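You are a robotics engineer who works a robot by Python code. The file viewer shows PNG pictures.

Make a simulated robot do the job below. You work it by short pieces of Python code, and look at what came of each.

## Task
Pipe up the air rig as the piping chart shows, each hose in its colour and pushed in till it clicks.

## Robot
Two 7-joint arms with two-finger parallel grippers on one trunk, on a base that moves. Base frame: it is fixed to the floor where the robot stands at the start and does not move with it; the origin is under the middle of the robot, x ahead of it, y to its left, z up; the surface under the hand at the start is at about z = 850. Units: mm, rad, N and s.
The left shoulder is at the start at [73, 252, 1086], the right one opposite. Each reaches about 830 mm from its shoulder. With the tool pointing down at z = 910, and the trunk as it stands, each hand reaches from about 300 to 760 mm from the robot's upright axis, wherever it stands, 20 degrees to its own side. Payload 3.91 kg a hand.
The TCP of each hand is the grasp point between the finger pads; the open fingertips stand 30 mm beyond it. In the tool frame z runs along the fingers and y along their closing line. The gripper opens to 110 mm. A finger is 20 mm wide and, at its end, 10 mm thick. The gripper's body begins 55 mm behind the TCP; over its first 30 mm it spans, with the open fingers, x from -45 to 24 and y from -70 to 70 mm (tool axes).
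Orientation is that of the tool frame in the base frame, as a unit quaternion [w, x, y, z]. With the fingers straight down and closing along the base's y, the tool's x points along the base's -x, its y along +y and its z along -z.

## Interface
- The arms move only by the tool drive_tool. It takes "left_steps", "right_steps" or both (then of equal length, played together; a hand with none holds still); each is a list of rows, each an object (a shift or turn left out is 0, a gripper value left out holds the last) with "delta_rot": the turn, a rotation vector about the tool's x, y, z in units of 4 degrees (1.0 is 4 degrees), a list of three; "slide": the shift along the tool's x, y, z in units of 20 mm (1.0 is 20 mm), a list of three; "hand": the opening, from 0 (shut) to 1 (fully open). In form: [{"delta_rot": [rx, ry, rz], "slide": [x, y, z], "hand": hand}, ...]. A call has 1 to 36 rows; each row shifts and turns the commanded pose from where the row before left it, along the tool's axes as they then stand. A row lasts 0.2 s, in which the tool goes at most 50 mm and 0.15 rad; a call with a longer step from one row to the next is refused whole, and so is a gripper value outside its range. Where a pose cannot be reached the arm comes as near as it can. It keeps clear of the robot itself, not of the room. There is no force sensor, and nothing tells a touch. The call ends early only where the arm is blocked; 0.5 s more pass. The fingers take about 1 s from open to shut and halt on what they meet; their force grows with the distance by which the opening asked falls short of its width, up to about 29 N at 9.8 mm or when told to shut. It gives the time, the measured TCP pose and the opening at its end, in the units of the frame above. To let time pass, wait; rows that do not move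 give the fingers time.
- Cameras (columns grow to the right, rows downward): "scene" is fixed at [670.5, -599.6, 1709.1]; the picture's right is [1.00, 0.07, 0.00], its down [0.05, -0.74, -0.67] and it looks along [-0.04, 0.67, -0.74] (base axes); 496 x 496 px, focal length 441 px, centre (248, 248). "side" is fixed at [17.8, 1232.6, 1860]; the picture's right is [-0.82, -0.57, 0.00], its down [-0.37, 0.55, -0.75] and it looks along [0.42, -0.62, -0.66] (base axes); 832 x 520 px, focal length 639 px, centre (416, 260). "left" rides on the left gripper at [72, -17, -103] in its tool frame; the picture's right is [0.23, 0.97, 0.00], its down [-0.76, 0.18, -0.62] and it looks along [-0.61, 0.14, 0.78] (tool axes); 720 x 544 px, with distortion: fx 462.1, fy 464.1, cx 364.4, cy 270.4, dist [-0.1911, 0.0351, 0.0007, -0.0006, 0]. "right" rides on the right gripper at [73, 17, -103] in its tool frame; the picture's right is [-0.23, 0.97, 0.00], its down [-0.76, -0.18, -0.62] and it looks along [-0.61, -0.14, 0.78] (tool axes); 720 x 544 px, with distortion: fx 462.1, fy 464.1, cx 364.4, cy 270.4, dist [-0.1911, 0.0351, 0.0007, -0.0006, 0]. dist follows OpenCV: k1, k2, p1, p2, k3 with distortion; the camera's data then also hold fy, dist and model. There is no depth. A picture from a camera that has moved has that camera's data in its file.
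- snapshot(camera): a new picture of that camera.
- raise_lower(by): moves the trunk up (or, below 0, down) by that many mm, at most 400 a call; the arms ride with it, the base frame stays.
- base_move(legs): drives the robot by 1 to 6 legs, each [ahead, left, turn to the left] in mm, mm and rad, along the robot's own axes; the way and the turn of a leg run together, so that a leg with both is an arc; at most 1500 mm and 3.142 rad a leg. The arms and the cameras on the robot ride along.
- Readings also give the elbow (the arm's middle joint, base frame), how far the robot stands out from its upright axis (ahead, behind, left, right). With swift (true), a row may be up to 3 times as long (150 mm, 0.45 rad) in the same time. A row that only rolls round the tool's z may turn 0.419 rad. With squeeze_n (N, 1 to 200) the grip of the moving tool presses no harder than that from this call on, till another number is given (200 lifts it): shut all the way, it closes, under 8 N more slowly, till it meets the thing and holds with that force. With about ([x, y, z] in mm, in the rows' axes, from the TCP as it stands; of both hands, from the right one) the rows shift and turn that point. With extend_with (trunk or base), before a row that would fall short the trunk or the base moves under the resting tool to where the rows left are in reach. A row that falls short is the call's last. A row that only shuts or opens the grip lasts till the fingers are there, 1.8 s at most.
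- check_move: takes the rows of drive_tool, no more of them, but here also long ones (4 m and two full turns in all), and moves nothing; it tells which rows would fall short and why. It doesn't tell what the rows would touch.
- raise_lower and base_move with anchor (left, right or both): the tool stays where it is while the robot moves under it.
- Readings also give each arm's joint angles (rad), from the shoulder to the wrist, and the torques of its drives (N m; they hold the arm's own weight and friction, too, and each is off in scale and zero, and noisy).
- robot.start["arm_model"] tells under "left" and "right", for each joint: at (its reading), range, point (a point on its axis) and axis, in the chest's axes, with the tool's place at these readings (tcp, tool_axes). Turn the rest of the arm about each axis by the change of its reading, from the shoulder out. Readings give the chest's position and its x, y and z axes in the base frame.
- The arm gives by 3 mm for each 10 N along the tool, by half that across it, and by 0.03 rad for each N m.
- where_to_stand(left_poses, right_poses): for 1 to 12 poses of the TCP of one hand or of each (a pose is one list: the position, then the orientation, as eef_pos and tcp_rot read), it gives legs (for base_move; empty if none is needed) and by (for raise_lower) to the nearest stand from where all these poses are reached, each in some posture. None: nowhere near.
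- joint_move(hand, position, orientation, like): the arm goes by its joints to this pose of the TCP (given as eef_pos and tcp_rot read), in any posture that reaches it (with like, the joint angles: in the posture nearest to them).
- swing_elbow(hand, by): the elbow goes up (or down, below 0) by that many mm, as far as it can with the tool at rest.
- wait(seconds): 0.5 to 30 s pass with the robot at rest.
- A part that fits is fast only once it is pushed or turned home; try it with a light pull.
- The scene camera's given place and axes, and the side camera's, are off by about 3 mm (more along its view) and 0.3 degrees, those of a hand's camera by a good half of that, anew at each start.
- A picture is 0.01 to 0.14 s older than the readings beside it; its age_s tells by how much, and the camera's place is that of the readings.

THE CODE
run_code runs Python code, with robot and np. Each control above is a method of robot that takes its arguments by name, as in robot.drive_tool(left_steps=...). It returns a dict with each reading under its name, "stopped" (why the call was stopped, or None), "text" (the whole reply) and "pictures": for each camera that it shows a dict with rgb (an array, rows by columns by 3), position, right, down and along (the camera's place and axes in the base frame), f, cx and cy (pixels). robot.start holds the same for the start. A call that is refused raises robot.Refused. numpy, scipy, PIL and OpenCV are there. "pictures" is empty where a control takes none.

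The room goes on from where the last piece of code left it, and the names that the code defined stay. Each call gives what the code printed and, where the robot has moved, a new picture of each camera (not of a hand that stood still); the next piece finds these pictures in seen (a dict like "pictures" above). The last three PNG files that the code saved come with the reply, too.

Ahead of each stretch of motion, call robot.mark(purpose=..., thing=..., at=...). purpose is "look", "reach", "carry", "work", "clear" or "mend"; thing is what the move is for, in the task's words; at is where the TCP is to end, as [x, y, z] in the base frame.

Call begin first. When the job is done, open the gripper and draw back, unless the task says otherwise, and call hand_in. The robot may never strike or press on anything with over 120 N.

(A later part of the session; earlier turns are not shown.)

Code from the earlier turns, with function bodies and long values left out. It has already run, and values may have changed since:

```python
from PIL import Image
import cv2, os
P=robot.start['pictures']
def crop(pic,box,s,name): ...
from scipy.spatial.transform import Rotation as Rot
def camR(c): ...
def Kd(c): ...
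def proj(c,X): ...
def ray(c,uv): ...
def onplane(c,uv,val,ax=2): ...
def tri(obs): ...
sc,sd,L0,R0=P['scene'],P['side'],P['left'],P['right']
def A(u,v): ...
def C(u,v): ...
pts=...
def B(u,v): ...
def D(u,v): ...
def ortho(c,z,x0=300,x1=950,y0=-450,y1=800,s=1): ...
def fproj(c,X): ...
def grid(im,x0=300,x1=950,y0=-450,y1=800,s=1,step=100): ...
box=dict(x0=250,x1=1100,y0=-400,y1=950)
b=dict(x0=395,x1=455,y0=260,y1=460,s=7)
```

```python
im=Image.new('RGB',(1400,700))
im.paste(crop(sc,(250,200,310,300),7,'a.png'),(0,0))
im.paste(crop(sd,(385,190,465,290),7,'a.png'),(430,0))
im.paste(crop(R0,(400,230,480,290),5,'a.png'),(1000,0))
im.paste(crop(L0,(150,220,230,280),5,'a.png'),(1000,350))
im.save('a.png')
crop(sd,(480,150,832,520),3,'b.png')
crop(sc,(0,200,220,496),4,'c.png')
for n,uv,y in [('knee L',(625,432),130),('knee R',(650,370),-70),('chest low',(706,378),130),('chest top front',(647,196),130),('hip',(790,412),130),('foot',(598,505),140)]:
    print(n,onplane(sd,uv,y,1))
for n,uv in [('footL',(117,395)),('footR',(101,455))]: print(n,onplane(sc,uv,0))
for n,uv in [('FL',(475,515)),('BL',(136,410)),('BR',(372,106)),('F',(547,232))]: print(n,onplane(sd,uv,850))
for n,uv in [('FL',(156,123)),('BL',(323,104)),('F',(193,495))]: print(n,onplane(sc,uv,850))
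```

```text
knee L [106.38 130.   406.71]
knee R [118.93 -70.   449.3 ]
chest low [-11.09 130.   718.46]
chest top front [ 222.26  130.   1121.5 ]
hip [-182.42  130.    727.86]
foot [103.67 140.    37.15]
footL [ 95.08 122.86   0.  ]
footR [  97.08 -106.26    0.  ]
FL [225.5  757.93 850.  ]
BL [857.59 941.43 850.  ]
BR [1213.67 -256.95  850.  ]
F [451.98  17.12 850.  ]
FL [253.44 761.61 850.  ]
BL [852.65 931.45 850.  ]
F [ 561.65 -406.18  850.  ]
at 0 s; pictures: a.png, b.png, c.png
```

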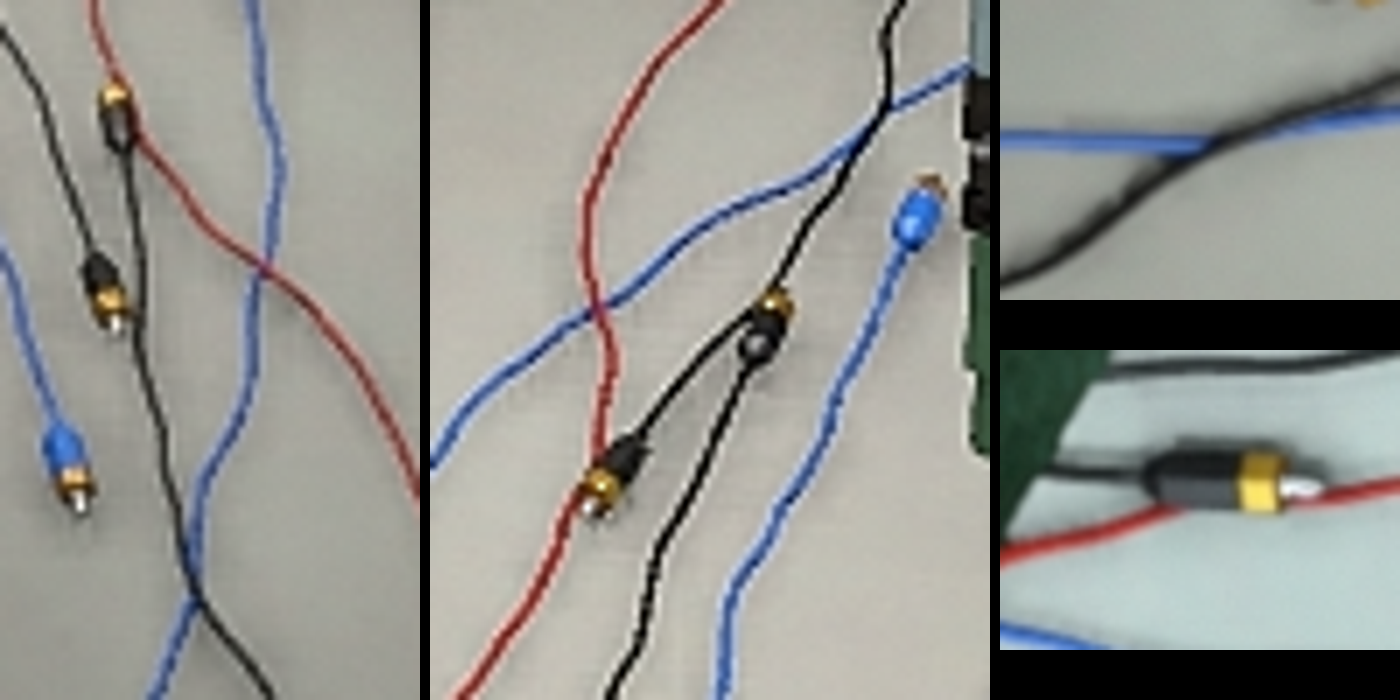

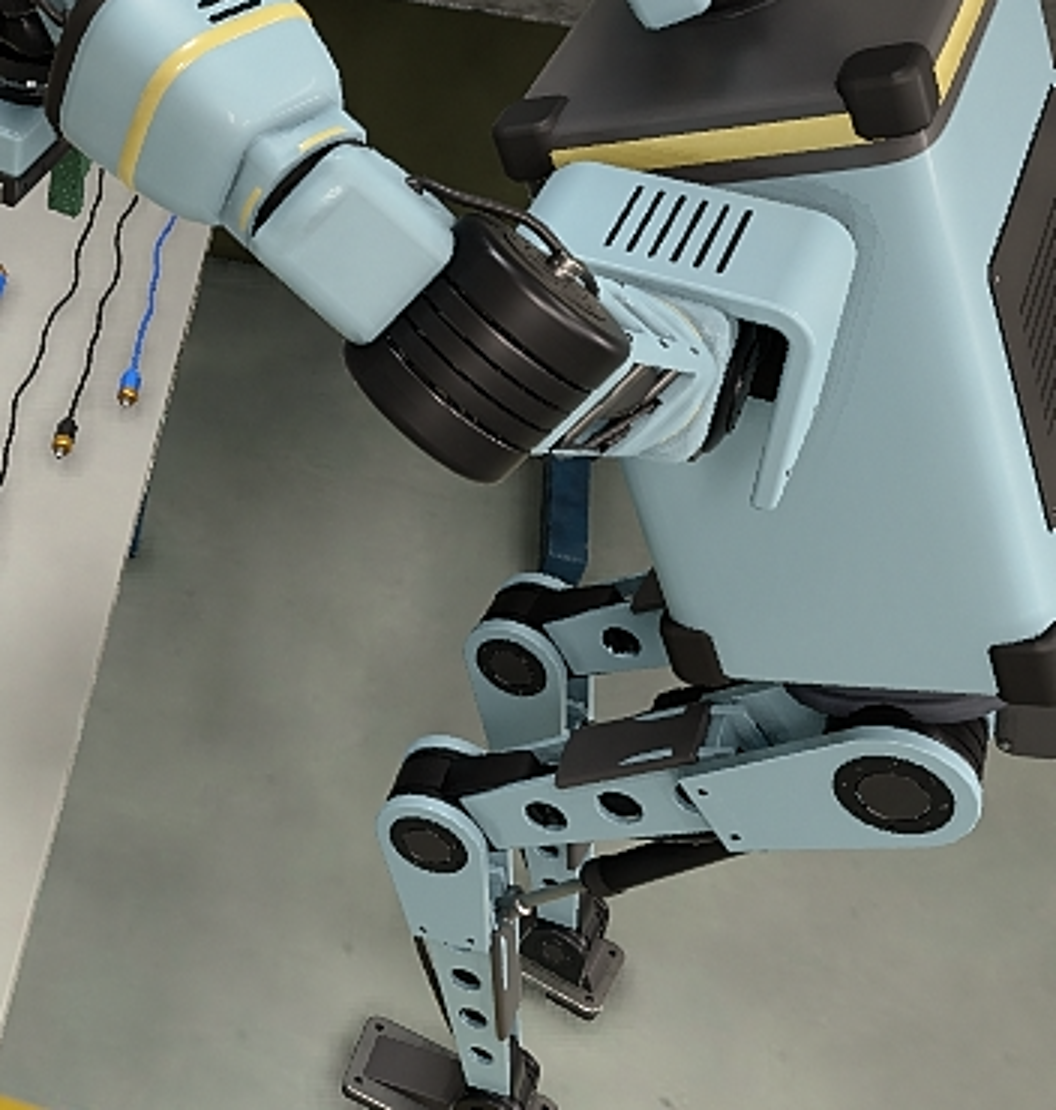

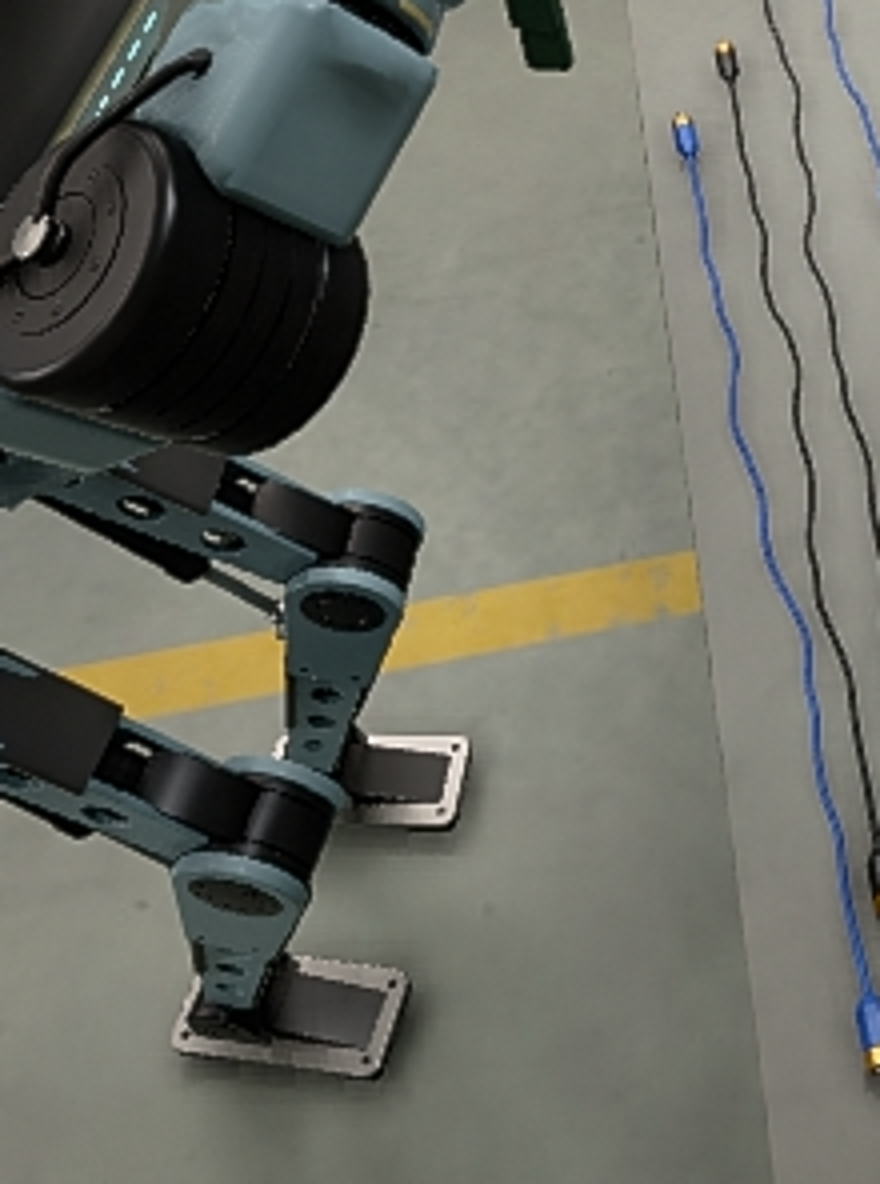

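```python
def q2R(q): return Rot.from_quat([q[1],q[2],q[3],q[0]]).as_matrix()
def R2q(R):
    q=Rot.from_matrix(R).as_quat(); return [q[3],q[0],q[1],q[2]]
def pose(r,h): return np.array(r[h+'_eef_pos'],float),q2R(r[h+'_tcp_rot'])
for h in('left','right'):
    p,R=pose(robot.start,h); c=P[h]
    print(h,R.T@(c['position']-p)); print(np.array2string(camR(c)@R,precision=4))
def overlay(c,segs,box,s,col=(255,0,0)):
    im=np.array(crop(c,box,s,'tmp.bmp'))
    for a,b in segs:
        X=np.linspace(a,b,12); uv=(fproj(c,X)-box[:2])*s
        cv2.polylines(im,[np.round(uv*16).astype(np.int32)],False,col,1,cv2.LINE_AA,4)
    return im
def fingersegs(p,R,w):
    S=[]
    for sg in(-1,1):
        y=sg*w/2
        for a,b in [((10,y,-40),(10,y,30)),((-10,y,-40),(-10,y,30)),((10,y,30),(-10,y,30)),((10,y,30),(10,y+sg*10,30)),((10,y+sg*10,30),(10,y+sg*10,10))]:
            S.append((p+R@a,p+R@b))
    return S
for h,n,b1,b2 in(('left','a.png',(70,110,210,290),(495,190,635,370)),('right','b.png',(95,190,235,370),(515,115,655,295))):
    p,R=pose(robot.start,h); S=fingersegs(p,R,110)
    Image.fromarray(np.hstack([overlay(P[h],S,b1,5),overlay(P[h],S,b2,5)])).save(n)
```

```text
left [  73.07  -16.85 -102.32]
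[[ 0.2287  0.9735 -0.002 ]
 [-0.7603  0.1774 -0.6249]
 [-0.608   0.1444  0.7807]]
right [  71.8   18.4 -104.1]
[[-0.227   0.9739 -0.    ]
 [-0.7615 -0.1775 -0.6235]
 [-0.6072 -0.1415  0.7819]]
at 0 s; pictures: a.png, b.png
```

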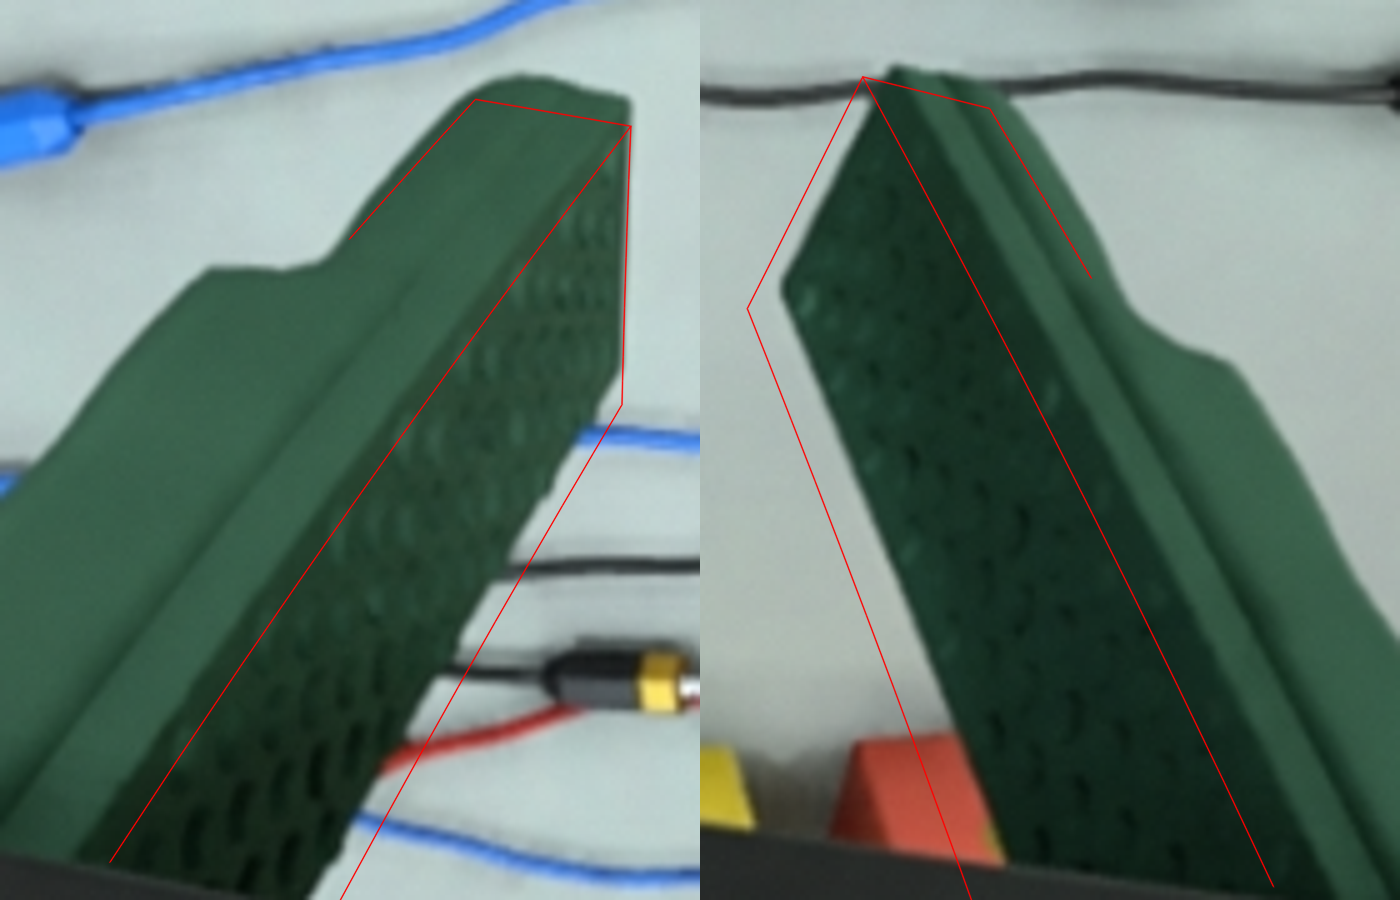

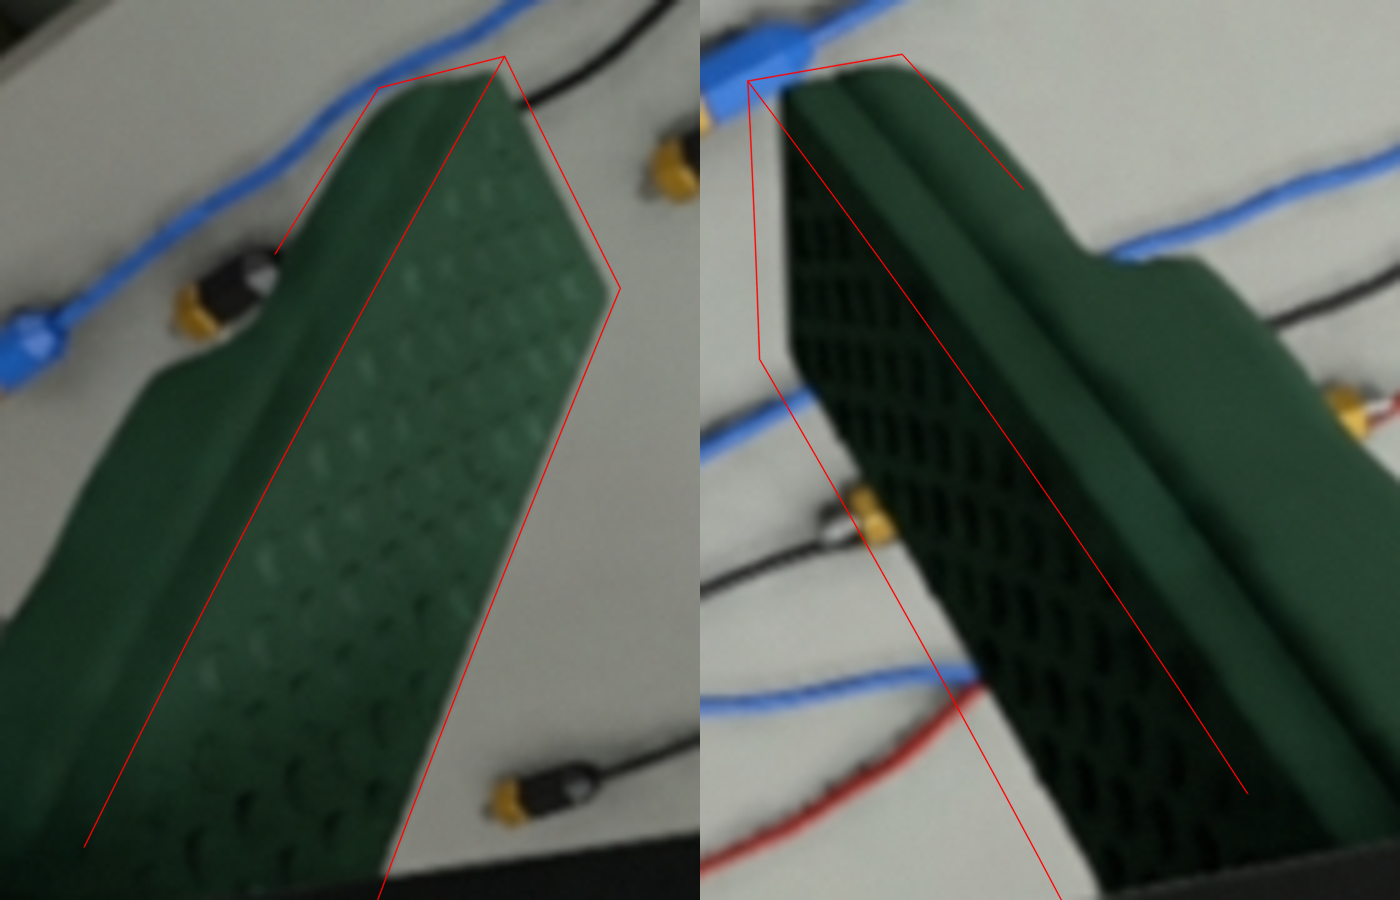

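```python
PHI=np.radians(16.35)
def Rz(a): return Rot.from_euler('z',a).as_matrix()
def W(u,v,z): return Rz(PHI)@np.array([u,v,z],float)
def G(X): return np.array(X,float)@Rz(PHI)
TILT=np.radians(15)
def toolR(yaw,tilt=TILT):
    d=np.array([np.cos(yaw),np.sin(yaw),0]);k=np.array([0,0,1.])
    z=np.sin(tilt)*d-np.cos(tilt)*k; x=-np.cos(tilt)*d-np.sin(tilt)*k
    return np.stack([x,np.cross(z,x),z],1)
LOG=[robot.start]; last=robot.start
def show(r):
    print('t',r['t'],'stopped',r['stopped'],'base',r['robot x, y, heading'],'chest',r['chest position'])
    for h in('left','right'):
        p,R=pose(r,h); print(h,'rig',G(p),'w',r[h+'_gripper_width'],'q',r[h+'_joint angles'],'elbow',G(r[h+'_elbow']).round())
def leg_to(u,v,head=None):
    head=PHI if head is None else head
    x,y,a=last['robot x, y, heading']; d=(Rz(-a)@(W(u,v,0)-[x,y,0]))[:2]; th=head-a
    if abs(th)<1e-4: return [float(d[0]),float(d[1]),0.0]
    V=np.array([[np.sin(th),-(1-np.cos(th))],[1-np.cos(th),np.sin(th)]])/th
    l=np.linalg.solve(V,d); return [float(l[0]),float(l[1]),float(th)]
def gp(u,v,z,yaw):
    R=toolR(PHI+np.radians(yaw)); p=W(u,v,z)-R@[0,0,27.5]; return list(map(float,p))+list(map(float,R2q(R)))
print(robot.where_to_stand(left_poses=[gp(796,197,857,85),gp(881,8,890,0),gp(881,540,890,0),gp(751,286,857,75)],right_poses=[gp(759,-289,857,-95),gp(881,174,890,0),gp(668,-484,857,-95),gp(881,-357,890,0)]))
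leg=leg_to(270,80); print(leg)
robot.mark(purpose='reach',thing='blue hose',at=[float(x) for x in W(796,180,950)])
last=robot.base_move(legs=[leg]); LOG.append(last); show(last); print(last['text']); print(last['pictures'].keys())
```

```text
{'stopped': None, 'text': 'legs: [[300.0, 225.0, 0.0], [0.0, 0.0, 0.262]]\nby: 0.0', 'legs': [[300.0, 225.0, 0.0], [0.0, 0.0, 0.262]], 'by': 0.0, 'pictures': {}}
[256.8885446384431, 120.4599888476725, 0.2883613327010729]
t 2.3 stopped None base [236.1, 157.5, 0.293] chest [291.7, 173.2, 1095.2]
left rig [ 677.47  520.33 1160.2 ] w 110.0 q [0.401, 2.147, 0.494, 1.714, 2.196, -1.766, 0.393] elbow [ 390.  609. 1274.]
right rig [ 702.4   122.53 1183.4 ] w 110.0 q [2.571, 0.047, -1.262, 1.333, -1.164, 1.97, -1.698] elbow [ 645. -149. 1243.]
t: 2.3
left_eef_pos: [503.6, 690.0, 1160.2]
left_tcp_rot: [0.0, -0.148, 0.989, 0.0]
left_gripper_width: 110.0
left_joint angles: [0.401, 2.147, 0.494, 1.714, 2.196, -1.766, 0.393]
left_joint torques: [8.23, 15.19, 7.05, -5.98, 0.07, -0.12, -0.03]
left_elbow: [203.3, 694.1, 1273.6]
right_eef_pos: [639.5, 315.3, 1183.4]
right_tcp_rot: [0.0, -0.148, 0.989, 0.0]
right_gripper_width: 110.0
right_joint angles: [2.571, 0.047, -1.262, 1.333, -1.164, 1.97, -1.698]
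right_joint torques: [16.55, 3.05, 8.17, -2.91, 0.14, 0.02, 0.14]
right_elbow: [660.5, 38.4, 1242.8]
trunk travel left (down, up): [-350.0, 164.0]
robot x, y, heading: [236.1, 157.5, 0.293]
stands out: [479.0, 306.0, 601.0, 316.0]
chest position: [291.7, 173.2, 1095.2]
chest axes: [[0.8218, 0.2506, -0.5117], [-0.2919, 0.9564, -0.0004], [0.4893, 0.1497, 0.8592]]
dict_keys([])
at 2 s; pictures: scene, right, left, side
```

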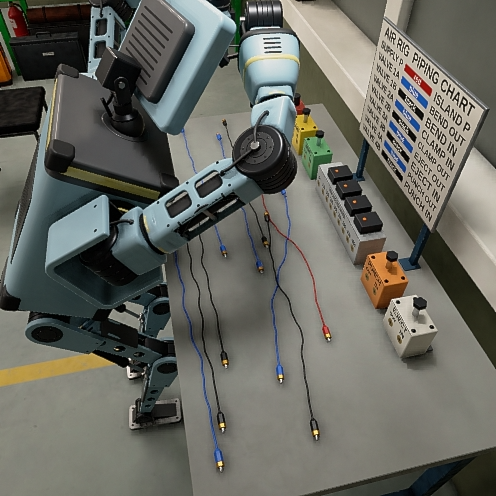

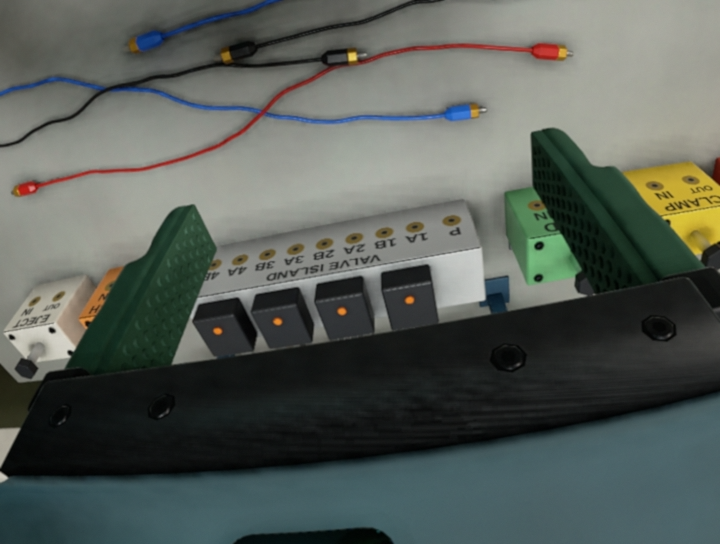

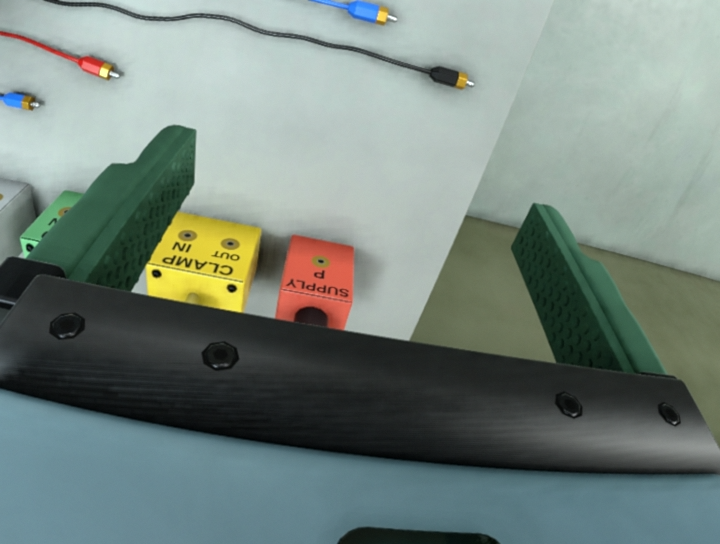

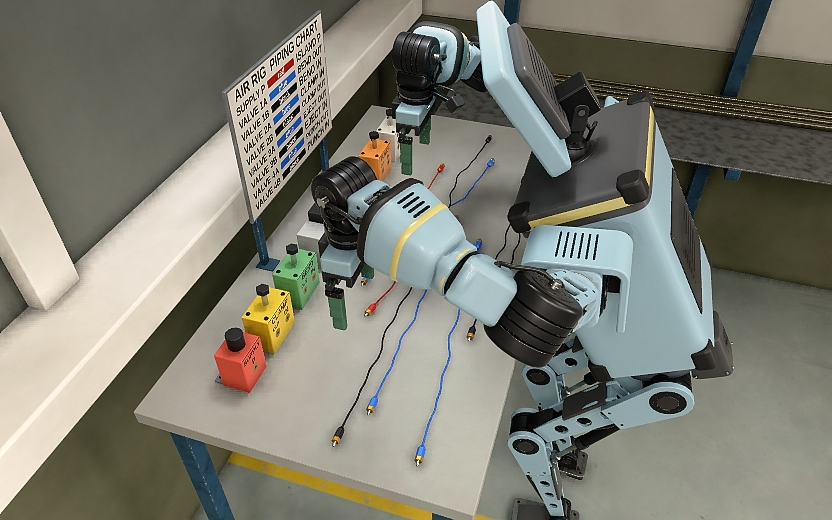

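```python
S1=dict(seen); R1,L1=S1['right'],S1['left']
VIEWS=[('left',L0,robot.start),('right',R0,robot.start),('left',L1,last),('right',R1,last)]
for h,c,r in VIEWS:
    p,R=pose(r,h); print(h,R.T@(c['position']-p), Rot.from_matrix(camR(c)@R).as_rotvec()*1000, c['right'],c['position'])
crop(R1,(200,190,490,310),5,'a.png')
crop(L1,(140,200,370,320),6,'b.png')
im=Image.new('RGB',(1440,640)); im.paste(crop(R1,(0,270,120,350),6,'tmp.bmp'),(0,0)); im.paste(crop(R1,(600,150,720,230),6,'tmp.bmp'),(720,0)); im.save('c.png')
```

```text
left [  73.07  -16.85 -102.32] [  570.72   449.58 -1286.24] [-0.23  0.97  0.  ] [ 337.3  415.5 1263.2]
right [  71.8   18.4 -104.1] [  478.58   602.93 -1723.25] [ 0.23  0.97 -0.  ] [ 358.9   51.3 1288.2]
left [  72.12  -15.57 -102.5 ] [  566.85   449.52 -1289.38] [-0.5   0.87  0.  ] [ 439.2  654.  1262.7]
right [  72.13   16.85 -103.4 ] [  478.99   604.65 -1723.42] [-0.07  1.   -0.  ] [ 565.6  310.3 1286.8]
at 2 s; pictures: a.png, b.png, c.png
```

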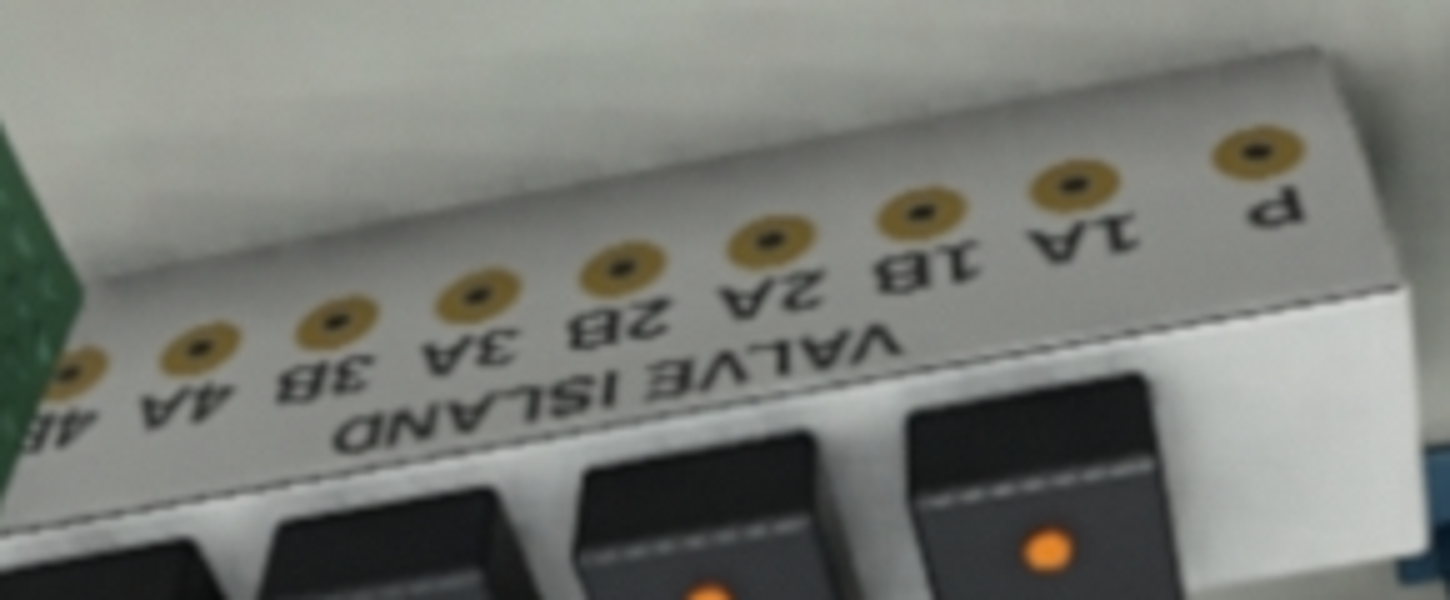

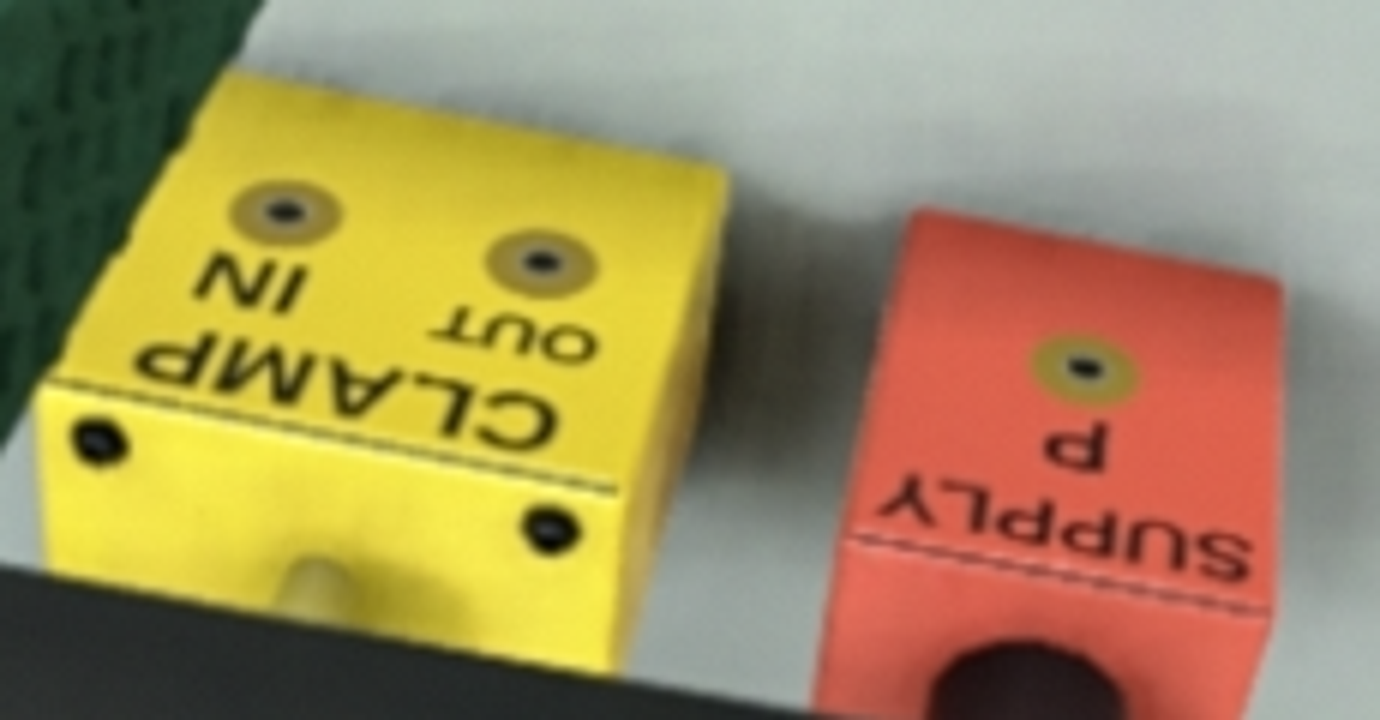

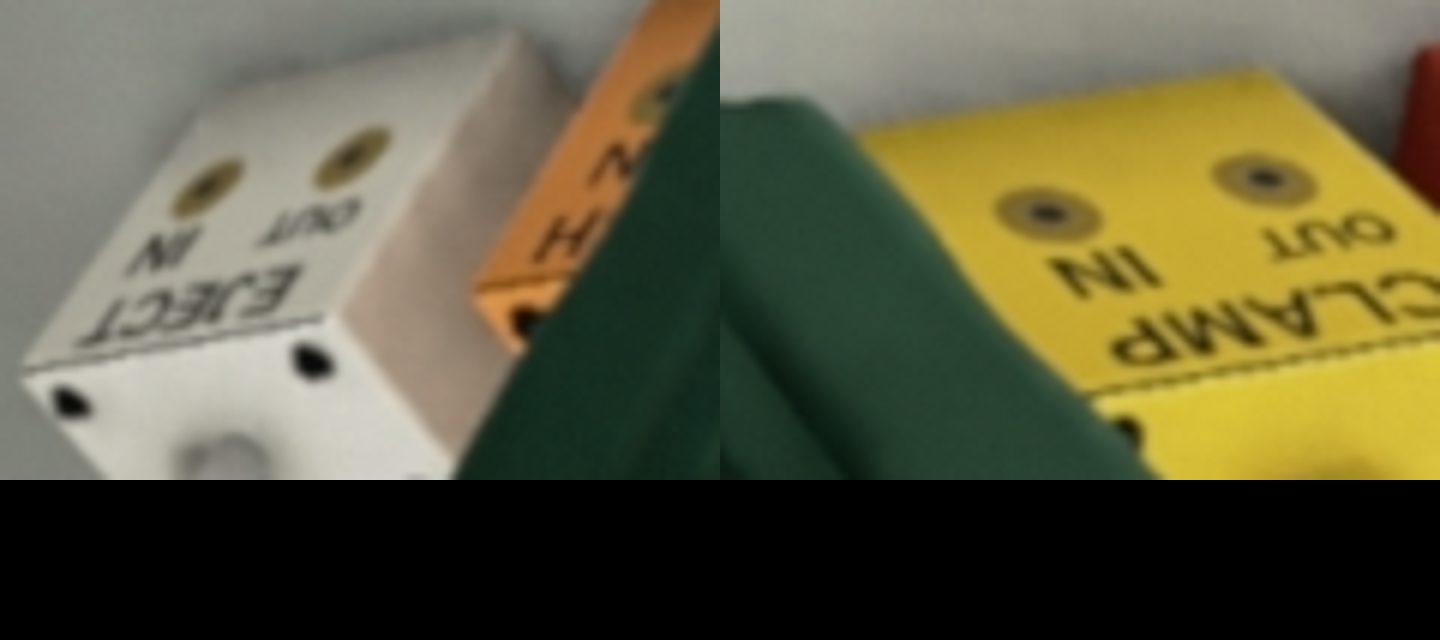

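```python
from scipy.interpolate import PchipInterpolator
def orthoG(c,z,u0,u1,v0,v1,s,step=10):
    vs=v1-(np.arange(int((v1-v0)*s))+.5)/s; us=u1-(np.arange(int((u1-u0)*s))+.5)/s
    V,U=np.meshgrid(vs,us); pt=np.stack([U,V,np.full_like(U,z)],-1).reshape(-1,3)@Rz(PHI).T
    uv=fproj(c,pt).reshape(U.shape+(2,)).astype(np.float32)
    im=cv2.remap(c['rgb'],uv[...,0]-.5,uv[...,1]-.5,cv2.INTER_CUBIC)
    return grid(im,u0,u1,v0,v1,s,step) if step else im
Image.fromarray(np.vstack([orthoG(c,856.5,700,830,60,330,5) for c in (R1,L1)])).save('a.png')
Image.fromarray(np.vstack([orthoG(c,856.5,620,790,-520,-250,4) for c in (R1,R0)])).save('b.png')
CMD={h:pose(last,h) for h in('left','right')}
OPEN={'left':1.0,'right':1.0}
GZ=27.5
def gpose(u,v,z,yaw,tilt=TILT):
    R=toolR(PHI+np.radians(yaw),tilt); return W(u,v,z)-R@[0,0,GZ],R
def mkpath(start,wps,vmax,wmax):
    ps=[start[0]]+[w[0] for w in wps]; Rs=[start[1]]+[w[1] for w in wps]
    rv=[Rot.from_matrix(R@Rs[0].T).as_rotvec() for R in Rs]
    cost=[max(np.linalg.norm(ps[i+1]-ps[i])/vmax,np.linalg.norm(rv[i+1]-rv[i])/wmax,1e-3) for i in range(len(wps))]
    s=np.r_[0,np.cumsum(cost)]
    f=PchipInterpolator(s/s[-1],np.hstack([ps,rv]),axis=0)
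    ss=np.linspace(0,1,400); Y=f(ss); d=np.diff(Y,axis=0)
    c=np.r_[0,np.cumsum(np.maximum(np.linalg.norm(d[:,:3],axis=1)/vmax,np.linalg.norm(d[:,3:],axis=1)/wmax)+1e-9)]
    def at(t):
        y=f(np.interp(t*c[-1],c,ss)); return y[:3],Rot.from_rotvec(y[3:]).as_matrix()@Rs[0]
    return at,c[-1]
def profile(N):
    w=np.ones(N)
    if N>=6: w[:2]=[.4,.8]; w[-2:]=[.65,.3]
    elif N>=3: w[0]=.6; w[-1]=.5
    return np.cumsum(w)/w.sum(),w.sum()
def plan(vmax=42,wmax=0.14,grip=None,N=None,**wp):
    paths={h:mkpath(CMD[h],w,vmax,wmax) for h,w in wp.items()}
    need=max(c for _,c in paths.values())
    if N is None:
        N=1
        while profile(N)[1]<need: N+=1
    ts,_=profile(N); out={}; end={}
    for h,(at,_) in paths.items():
        p,R=CMD[h]; rows=[]
        for i,t in enumerate(ts):
            p2,R2=at(t)
            row={'slide':[float(x) for x in R.T@(p2-p)/20],'delta_rot':[float(x) for x in Rot.from_matrix(R.T@R2).as_rotvec()/np.radians(4)]}
            if grip and h in grip: row['hand']=float(OPEN[h]+(grip[h]/110-OPEN[h])*min(1,(i+1)/max(1,0.6*N)))
            rows.append(row); p,R=p2,R2
        out[h+'_steps']=rows; end[h]=(p,R)
    return out,end,grip
def run(pl,**kw):
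    global last
    out,end,grip=pl
    last=robot.drive_tool(**out,**kw); LOG.append(last)
    CMD.update(end)
    for h,g in (grip or {}).items(): OPEN[h]=g/110
    for h in('left','right'):
        if h in last['pictures']: VIEWS.append((h,last['pictures'][h],last))
    rep(); return last
def rep():
    r=last; print('t',r['t'],'stopped',r['stopped'],'chest',G(r['chest position']))
    for h in('left','right'):
        p,R=pose(r,h); print(' ',h,'grip pt',G(p+R@[0,0,GZ]),'err',G(p-CMD[h][0]),'rot err mrad',G(Rot.from_matrix(R@CMD[h][1].T).as_rotvec()*1000).round(),'w',r[h+'_gripper_width'],'q',r[h+'_joint angles'])
def mark(purpose,thing,ps): robot.mark(purpose=purpose,thing=thing,at=[round(float(x),1) for x in ps[0]])
pl=plan(left=[gpose(796,195,925,84)],right=[gpose(759,-288,925,-95)],grip={'left':32,'right':32})
print(len(pl[0]['left_steps'])); print(robot.check_move(**pl[0])['text'])
```

```text
14
left hand would fall short: row 11, 12, 13, 14 (row 11: joint 2 at its end (1 is at the shoulder); short by 24.0 mm and 0.087 rad; another posture of the arm reaches the last pose; with extend_with the robot looks for a place from which the rows are in reach)
at 2 s; pictures: scene, side, a.png, b.png
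```

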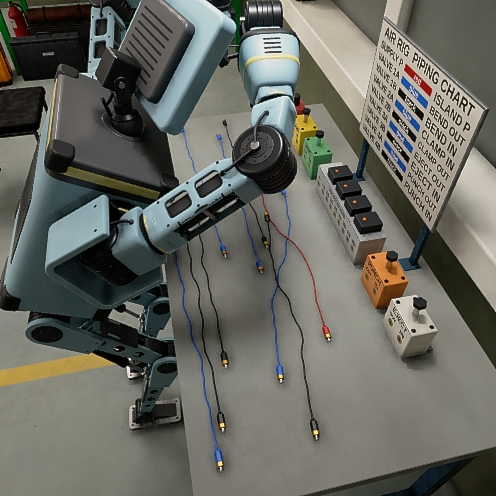

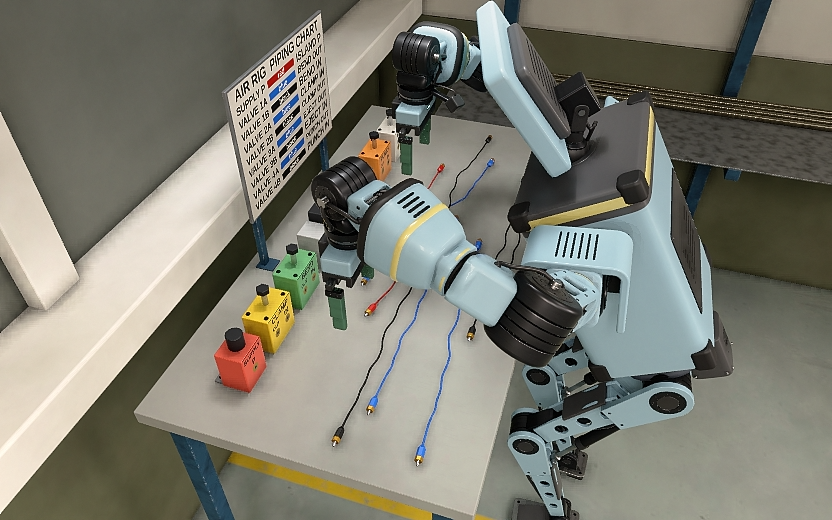

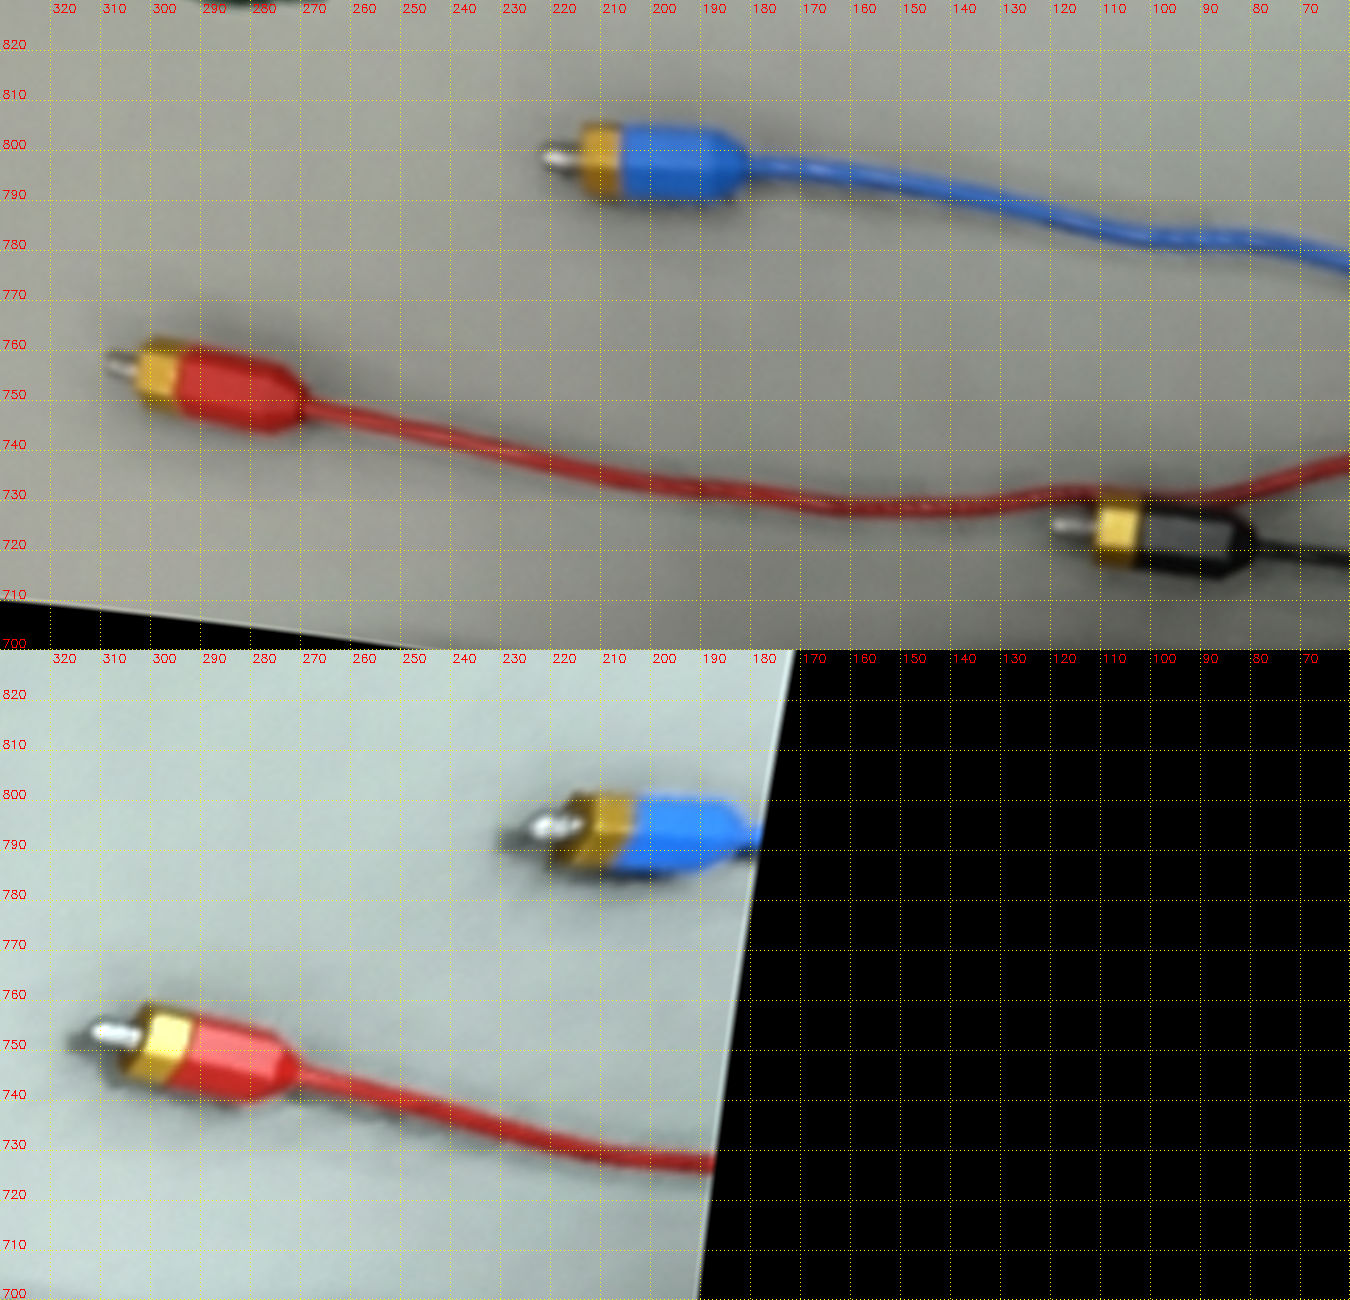

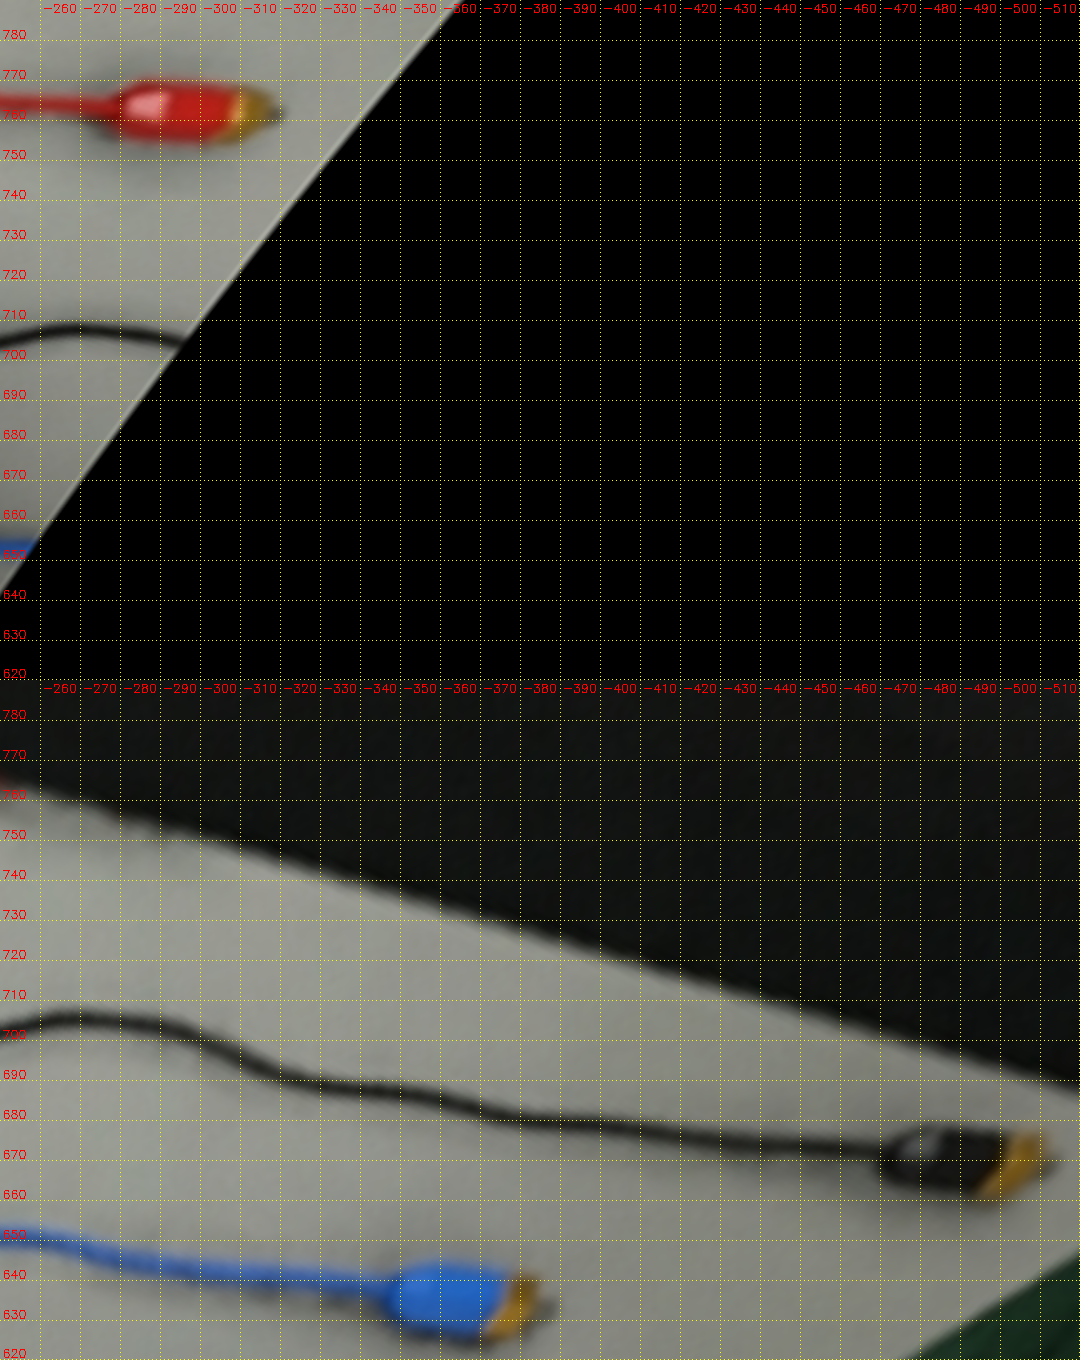

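```python
from scipy.optimize import least_squares
AM=robot.start['arm_model']
def fk(h,q,full=False):
    m=AM[h]; R=np.eye(3); t=np.zeros(3); pts=[]; axs=[]
    for i in range(7):
        a=np.array(m['axis'][i]);a=a/np.linalg.norm(a); p=np.array(m['point'][i]); pts.append(R@p+t); axs.append(R@a)
        Ri=cv2.Rodrigues(a*(q[i]-m['at'][i]))[0]; t=t+R@(p-Ri@p); R=R@Ri
    P_=R@np.array(m['tcp'])+t; R_=R@np.array(m['tool_axes']).T
    return (P_,R_,np.array(pts),np.array(axs)) if full else (P_,R_)
def chest(r=None):
    r=r or last; return np.array(r['chest position']),np.array(r['chest axes']).T
def tochest(ps,ch=None):
    c,Rc=ch or chest(); return Rc.T@(ps[0]-c),Rc.T@ps[1]
def ik(h,ps,q0,ch=None,wq=0.0):
    p,R=tochest(ps,ch); rg=np.array(AM[h]['range'])
    def f(q):
        P_,R_=fk(h,q); return np.r_[(P_-p),200*cv2.Rodrigues(R_@R.T)[0].ravel(),wq*(q-q0)]
    s=least_squares(f,np.clip(q0,rg[:,0]+1e-3,rg[:,1]-1e-3),bounds=(rg[:,0],rg[:,1]),max_nfev=60)
    return s.x,np.linalg.norm(s.fun[:6])
def elbow(h,q,ch=None):
    c,Rc=ch or chest(); return G(c+Rc@fk(h,q,True)[2][3])
def margin(h,q):
    rg=np.array(AM[h]['range']); return np.min(np.minimum(q-rg[:,0],rg[:,1]-q))
rng=np.random.default_rng(0)
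def sols(h,ps,n=40,ch=None):
    rg=np.array(AM[h]['range']); out=[]
    for i in range(n):
        q,e=ik(h,ps,rng.uniform(rg[:,0],rg[:,1]),ch)
        if e<1: out.append(q)
    return out
for h in('left','right'):
    c,Rc=chest(); p,R=fk(h,last[h+'_joint angles']); print(c+Rc@p,last[h+'_eef_pos'])
for name,ps in [('hover',gpose(796,195,925,87)),('3A',gpose(881,8,890,0)),('sup',gpose(881,540,890,0))]:
    print(name)
    for q in sorted(sols('left',ps),key=lambda q:elbow('left',q)[2]): print(q,elbow('left',q).round(),round(margin('left',q),2))
```

```text
[ 504.46  689.35 1159.66] [503.6, 690.0, 1160.2]
[ 640.2   314.66 1182.64] [639.5, 315.3, 1183.4]
hover
[ 2.07  0.31 -1.36  1.58 -1.72  2.01 -0.41] [ 668.  415. 1077.] 0.0
[ 2.07  0.32 -1.37  1.58 -1.71  2.   -0.41] [ 668.  415. 1078.] 0.0
[ 2.08  0.32 -1.38  1.58  1.44 -1.99  2.73] [ 668.  416. 1081.] 0.02
[ 2.09  0.32 -1.39  1.58 -1.7   1.98 -0.41] [ 668.  416. 1083.] 0.02
[ 2.11  0.32 -1.42  1.58 -1.67  1.96 -0.41] [ 667.  417. 1090.] 0.05
[ 2.13  0.32 -1.45  1.58  1.49 -1.94  2.74] [ 667.  418. 1095.] 0.06
[ 2.14  0.33 -1.47  1.58  1.5  -1.93  2.74] [ 667.  418. 1100.] 0.08
[ 2.23  0.33 -1.58  1.58 -1.56  1.84 -0.4 ] [ 665.  419. 1123.] 0.17
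[ 2.38  0.31 -1.78  1.58  1.72 -1.69  2.73] [ 658.  414. 1166.] 0.27
[ 2.53  0.27 -1.99  1.58  1.88 -1.52  2.69] [ 647.  400. 1209.] 0.31
3A
[ 1.61 -0.4  -0.55  1.06  0.16 -1.93  0.7 ] [621. 196. 964.] 0.0
[ 1.61 -0.39 -0.56  1.06  0.17 -1.92  0.7 ] [622. 197. 964.] 0.01
[ 1.62 -0.38 -0.57  1.06  0.2  -1.92  0.72] [624. 199. 965.] 0.02
[ 1.62 -0.38 -0.58  1.06  0.21 -1.92  0.72] [624. 201. 966.] 0.02
[ 1.83 -0.19 -1.03  1.06  0.78 -1.78  1.  ] [ 658.  252. 1012.] 0.21
[ 1.93 -0.14 -1.22  1.06  0.99 -1.68  1.07] [ 667.  266. 1039.] 0.26
[ 2.01 -0.12 -1.35  1.06  1.13 -1.61  1.11] [ 670.  272. 1059.] 0.28
[ 2.05 -0.11 -1.41  1.06  1.2  -1.57  1.13] [ 671.  274. 1070.] 0.29
[ 2.06 -0.11 -1.43  1.06  1.22 -1.56  1.13] [ 671.  274. 1073.] 0.29
[ 2.08 -0.11 -1.47  1.06  1.26 -1.54  1.14] [ 672.  275. 1080.] 0.3
[ 2.14 -0.1  -1.58  1.06  1.37 -1.47  1.16] [ 672.  276. 1096.] 0.3
[ 2.14 -0.1  -1.58  1.06 -1.77  1.47 -1.98] [ 672.  276. 1097.] 0.3
[ 2.16 -0.1  -1.6   1.06 -1.75  1.46 -1.98] [ 671.  276. 1100.] 0.3
[ 2.16 -0.1  -1.6   1.06 -1.75  1.46 -1.98] [ 671.  276. 1100.] 0.3
[ 2.16 -0.1  -1.6   1.06 -1.75  1.46 -1.98] [ 671.  276. 1101.] 0.3
[ 2.18 -0.1  -1.63  1.06  1.42 -1.44  1.17] [ 671.  276. 1105.] 0.3
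[ 2.19 -0.1  -1.65  1.06  1.44 -1.43  1.17] [ 671.  275. 1108.] 0.3
[ 2.21 -0.11 -1.7   1.06  1.49 -1.4   1.17] [ 670.  275. 1116.] 0.29
[ 2.37 -0.15 -1.96  1.06 -1.37  1.23 -1.98] [ 661.  264. 1157.] 0.25
[ 2.65 -0.37 -2.53  1.06  2.51 -0.91  0.93] [ 619.  204. 1220.] 0.03
[ 2.66 -0.38 -2.56  1.06  2.56 -0.9   0.91] [ 616.  200. 1222.] 0.0
sup
[ 1.6  -0.04  0.71  1.43 -0.56 -2.01 -0.79] [645. 346. 941.] 0.0
[ 1.6  -0.05  0.72  1.43  2.56  2.    2.34] [645. 344. 943.] 0.01
[ 1.48  0.82 -0.46  1.43 -2.19  1.81 -2.95] [548. 573. 968.] 0.05
[ 1.49  0.83 -0.48  1.43 -2.18  1.8  -2.94] [547. 575. 971.] 0.06
[ 1.5   0.85 -0.51  1.43  0.99 -1.78  0.21] [545. 579. 975.] 0.22
[ 1.52  0.87 -0.55  1.43  1.01 -1.76  0.22] [544. 582. 980.] 0.24
[ 1.64  0.96 -0.79  1.43  1.16 -1.65  0.28] [ 536.  599. 1009.] 0.35
[ 1.87 -0.24  1.17  1.43  2.1   1.74  2.09] [ 667.  287. 1019.] 0.16
[ 1.71  0.99 -0.91  1.43  1.22 -1.6   0.3 ] [ 533.  604. 1023.] 0.41
[ 1.82  1.03 -1.08  1.43  1.3  -1.53  0.32] [ 530.  610. 1042.] 0.48
[ 1.89  1.05 -1.2   1.43 -1.79  1.49 -2.81] [ 528.  613. 1054.] 0.2
[ 1.92  1.05 -1.25  1.43 -1.77  1.47 -2.8 ] [ 528.  614. 1059.] 0.2
[ 2.07  1.07 -1.47  1.43 -1.69  1.39 -2.79] [ 526.  616. 1080.] 0.21
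[ 2.28  1.06 -1.78  1.43  1.57 -1.28  0.36] [ 526.  615. 1111.] 0.68
[ 2.36  1.05 -1.9   1.43 -1.52  1.24 -2.78] [ 526.  614. 1123.] 0.22
[ 2.63  0.96 -2.34  1.43 -1.31  1.06 -2.81] [ 530.  600. 1171.] 0.19
[ 2.45 -0.22  2.04  1.43 -1.72 -1.14 -1.17] [ 659.  293. 1184.] 0.18
[-0.44  2.22  0.68  1.43  1.91 -1.    0.31] [ 533.  592. 1186.] 0.35
[-0.4   2.25  0.6   1.43 -1.18  0.96 -2.85] [ 535.  587. 1196.] 0.15
[ 2.52 -0.18  2.14  1.43 -1.82 -1.06 -1.15] [ 654.  304. 1202.] 0.22
[-0.36  2.3   0.5   1.43  2.04 -0.91  0.26] [ 538.  578. 1208.] 0.27
[-0.28  2.45  0.24  1.43  2.32 -0.76  0.12] [ 551.  546. 1242.] 0.12
[2.75 0.04 2.56 1.43 0.81 0.76 2.21] [ 624.  371. 1262.] 0.0
[2.75 0.05 2.57 1.43 0.8  0.76 2.21] [ 624.  371. 1263.] 0.0
[2.75 0.05 2.57 1.43 0.8  0.76 2.21] [ 624.  371. 1263.] 0.0
[2.75 0.05 2.57 1.43 0.8  0.76 2.21] [ 624.  371. 1263.] 0.0
at 2 s; pictures: none, as the robot has not moved
```

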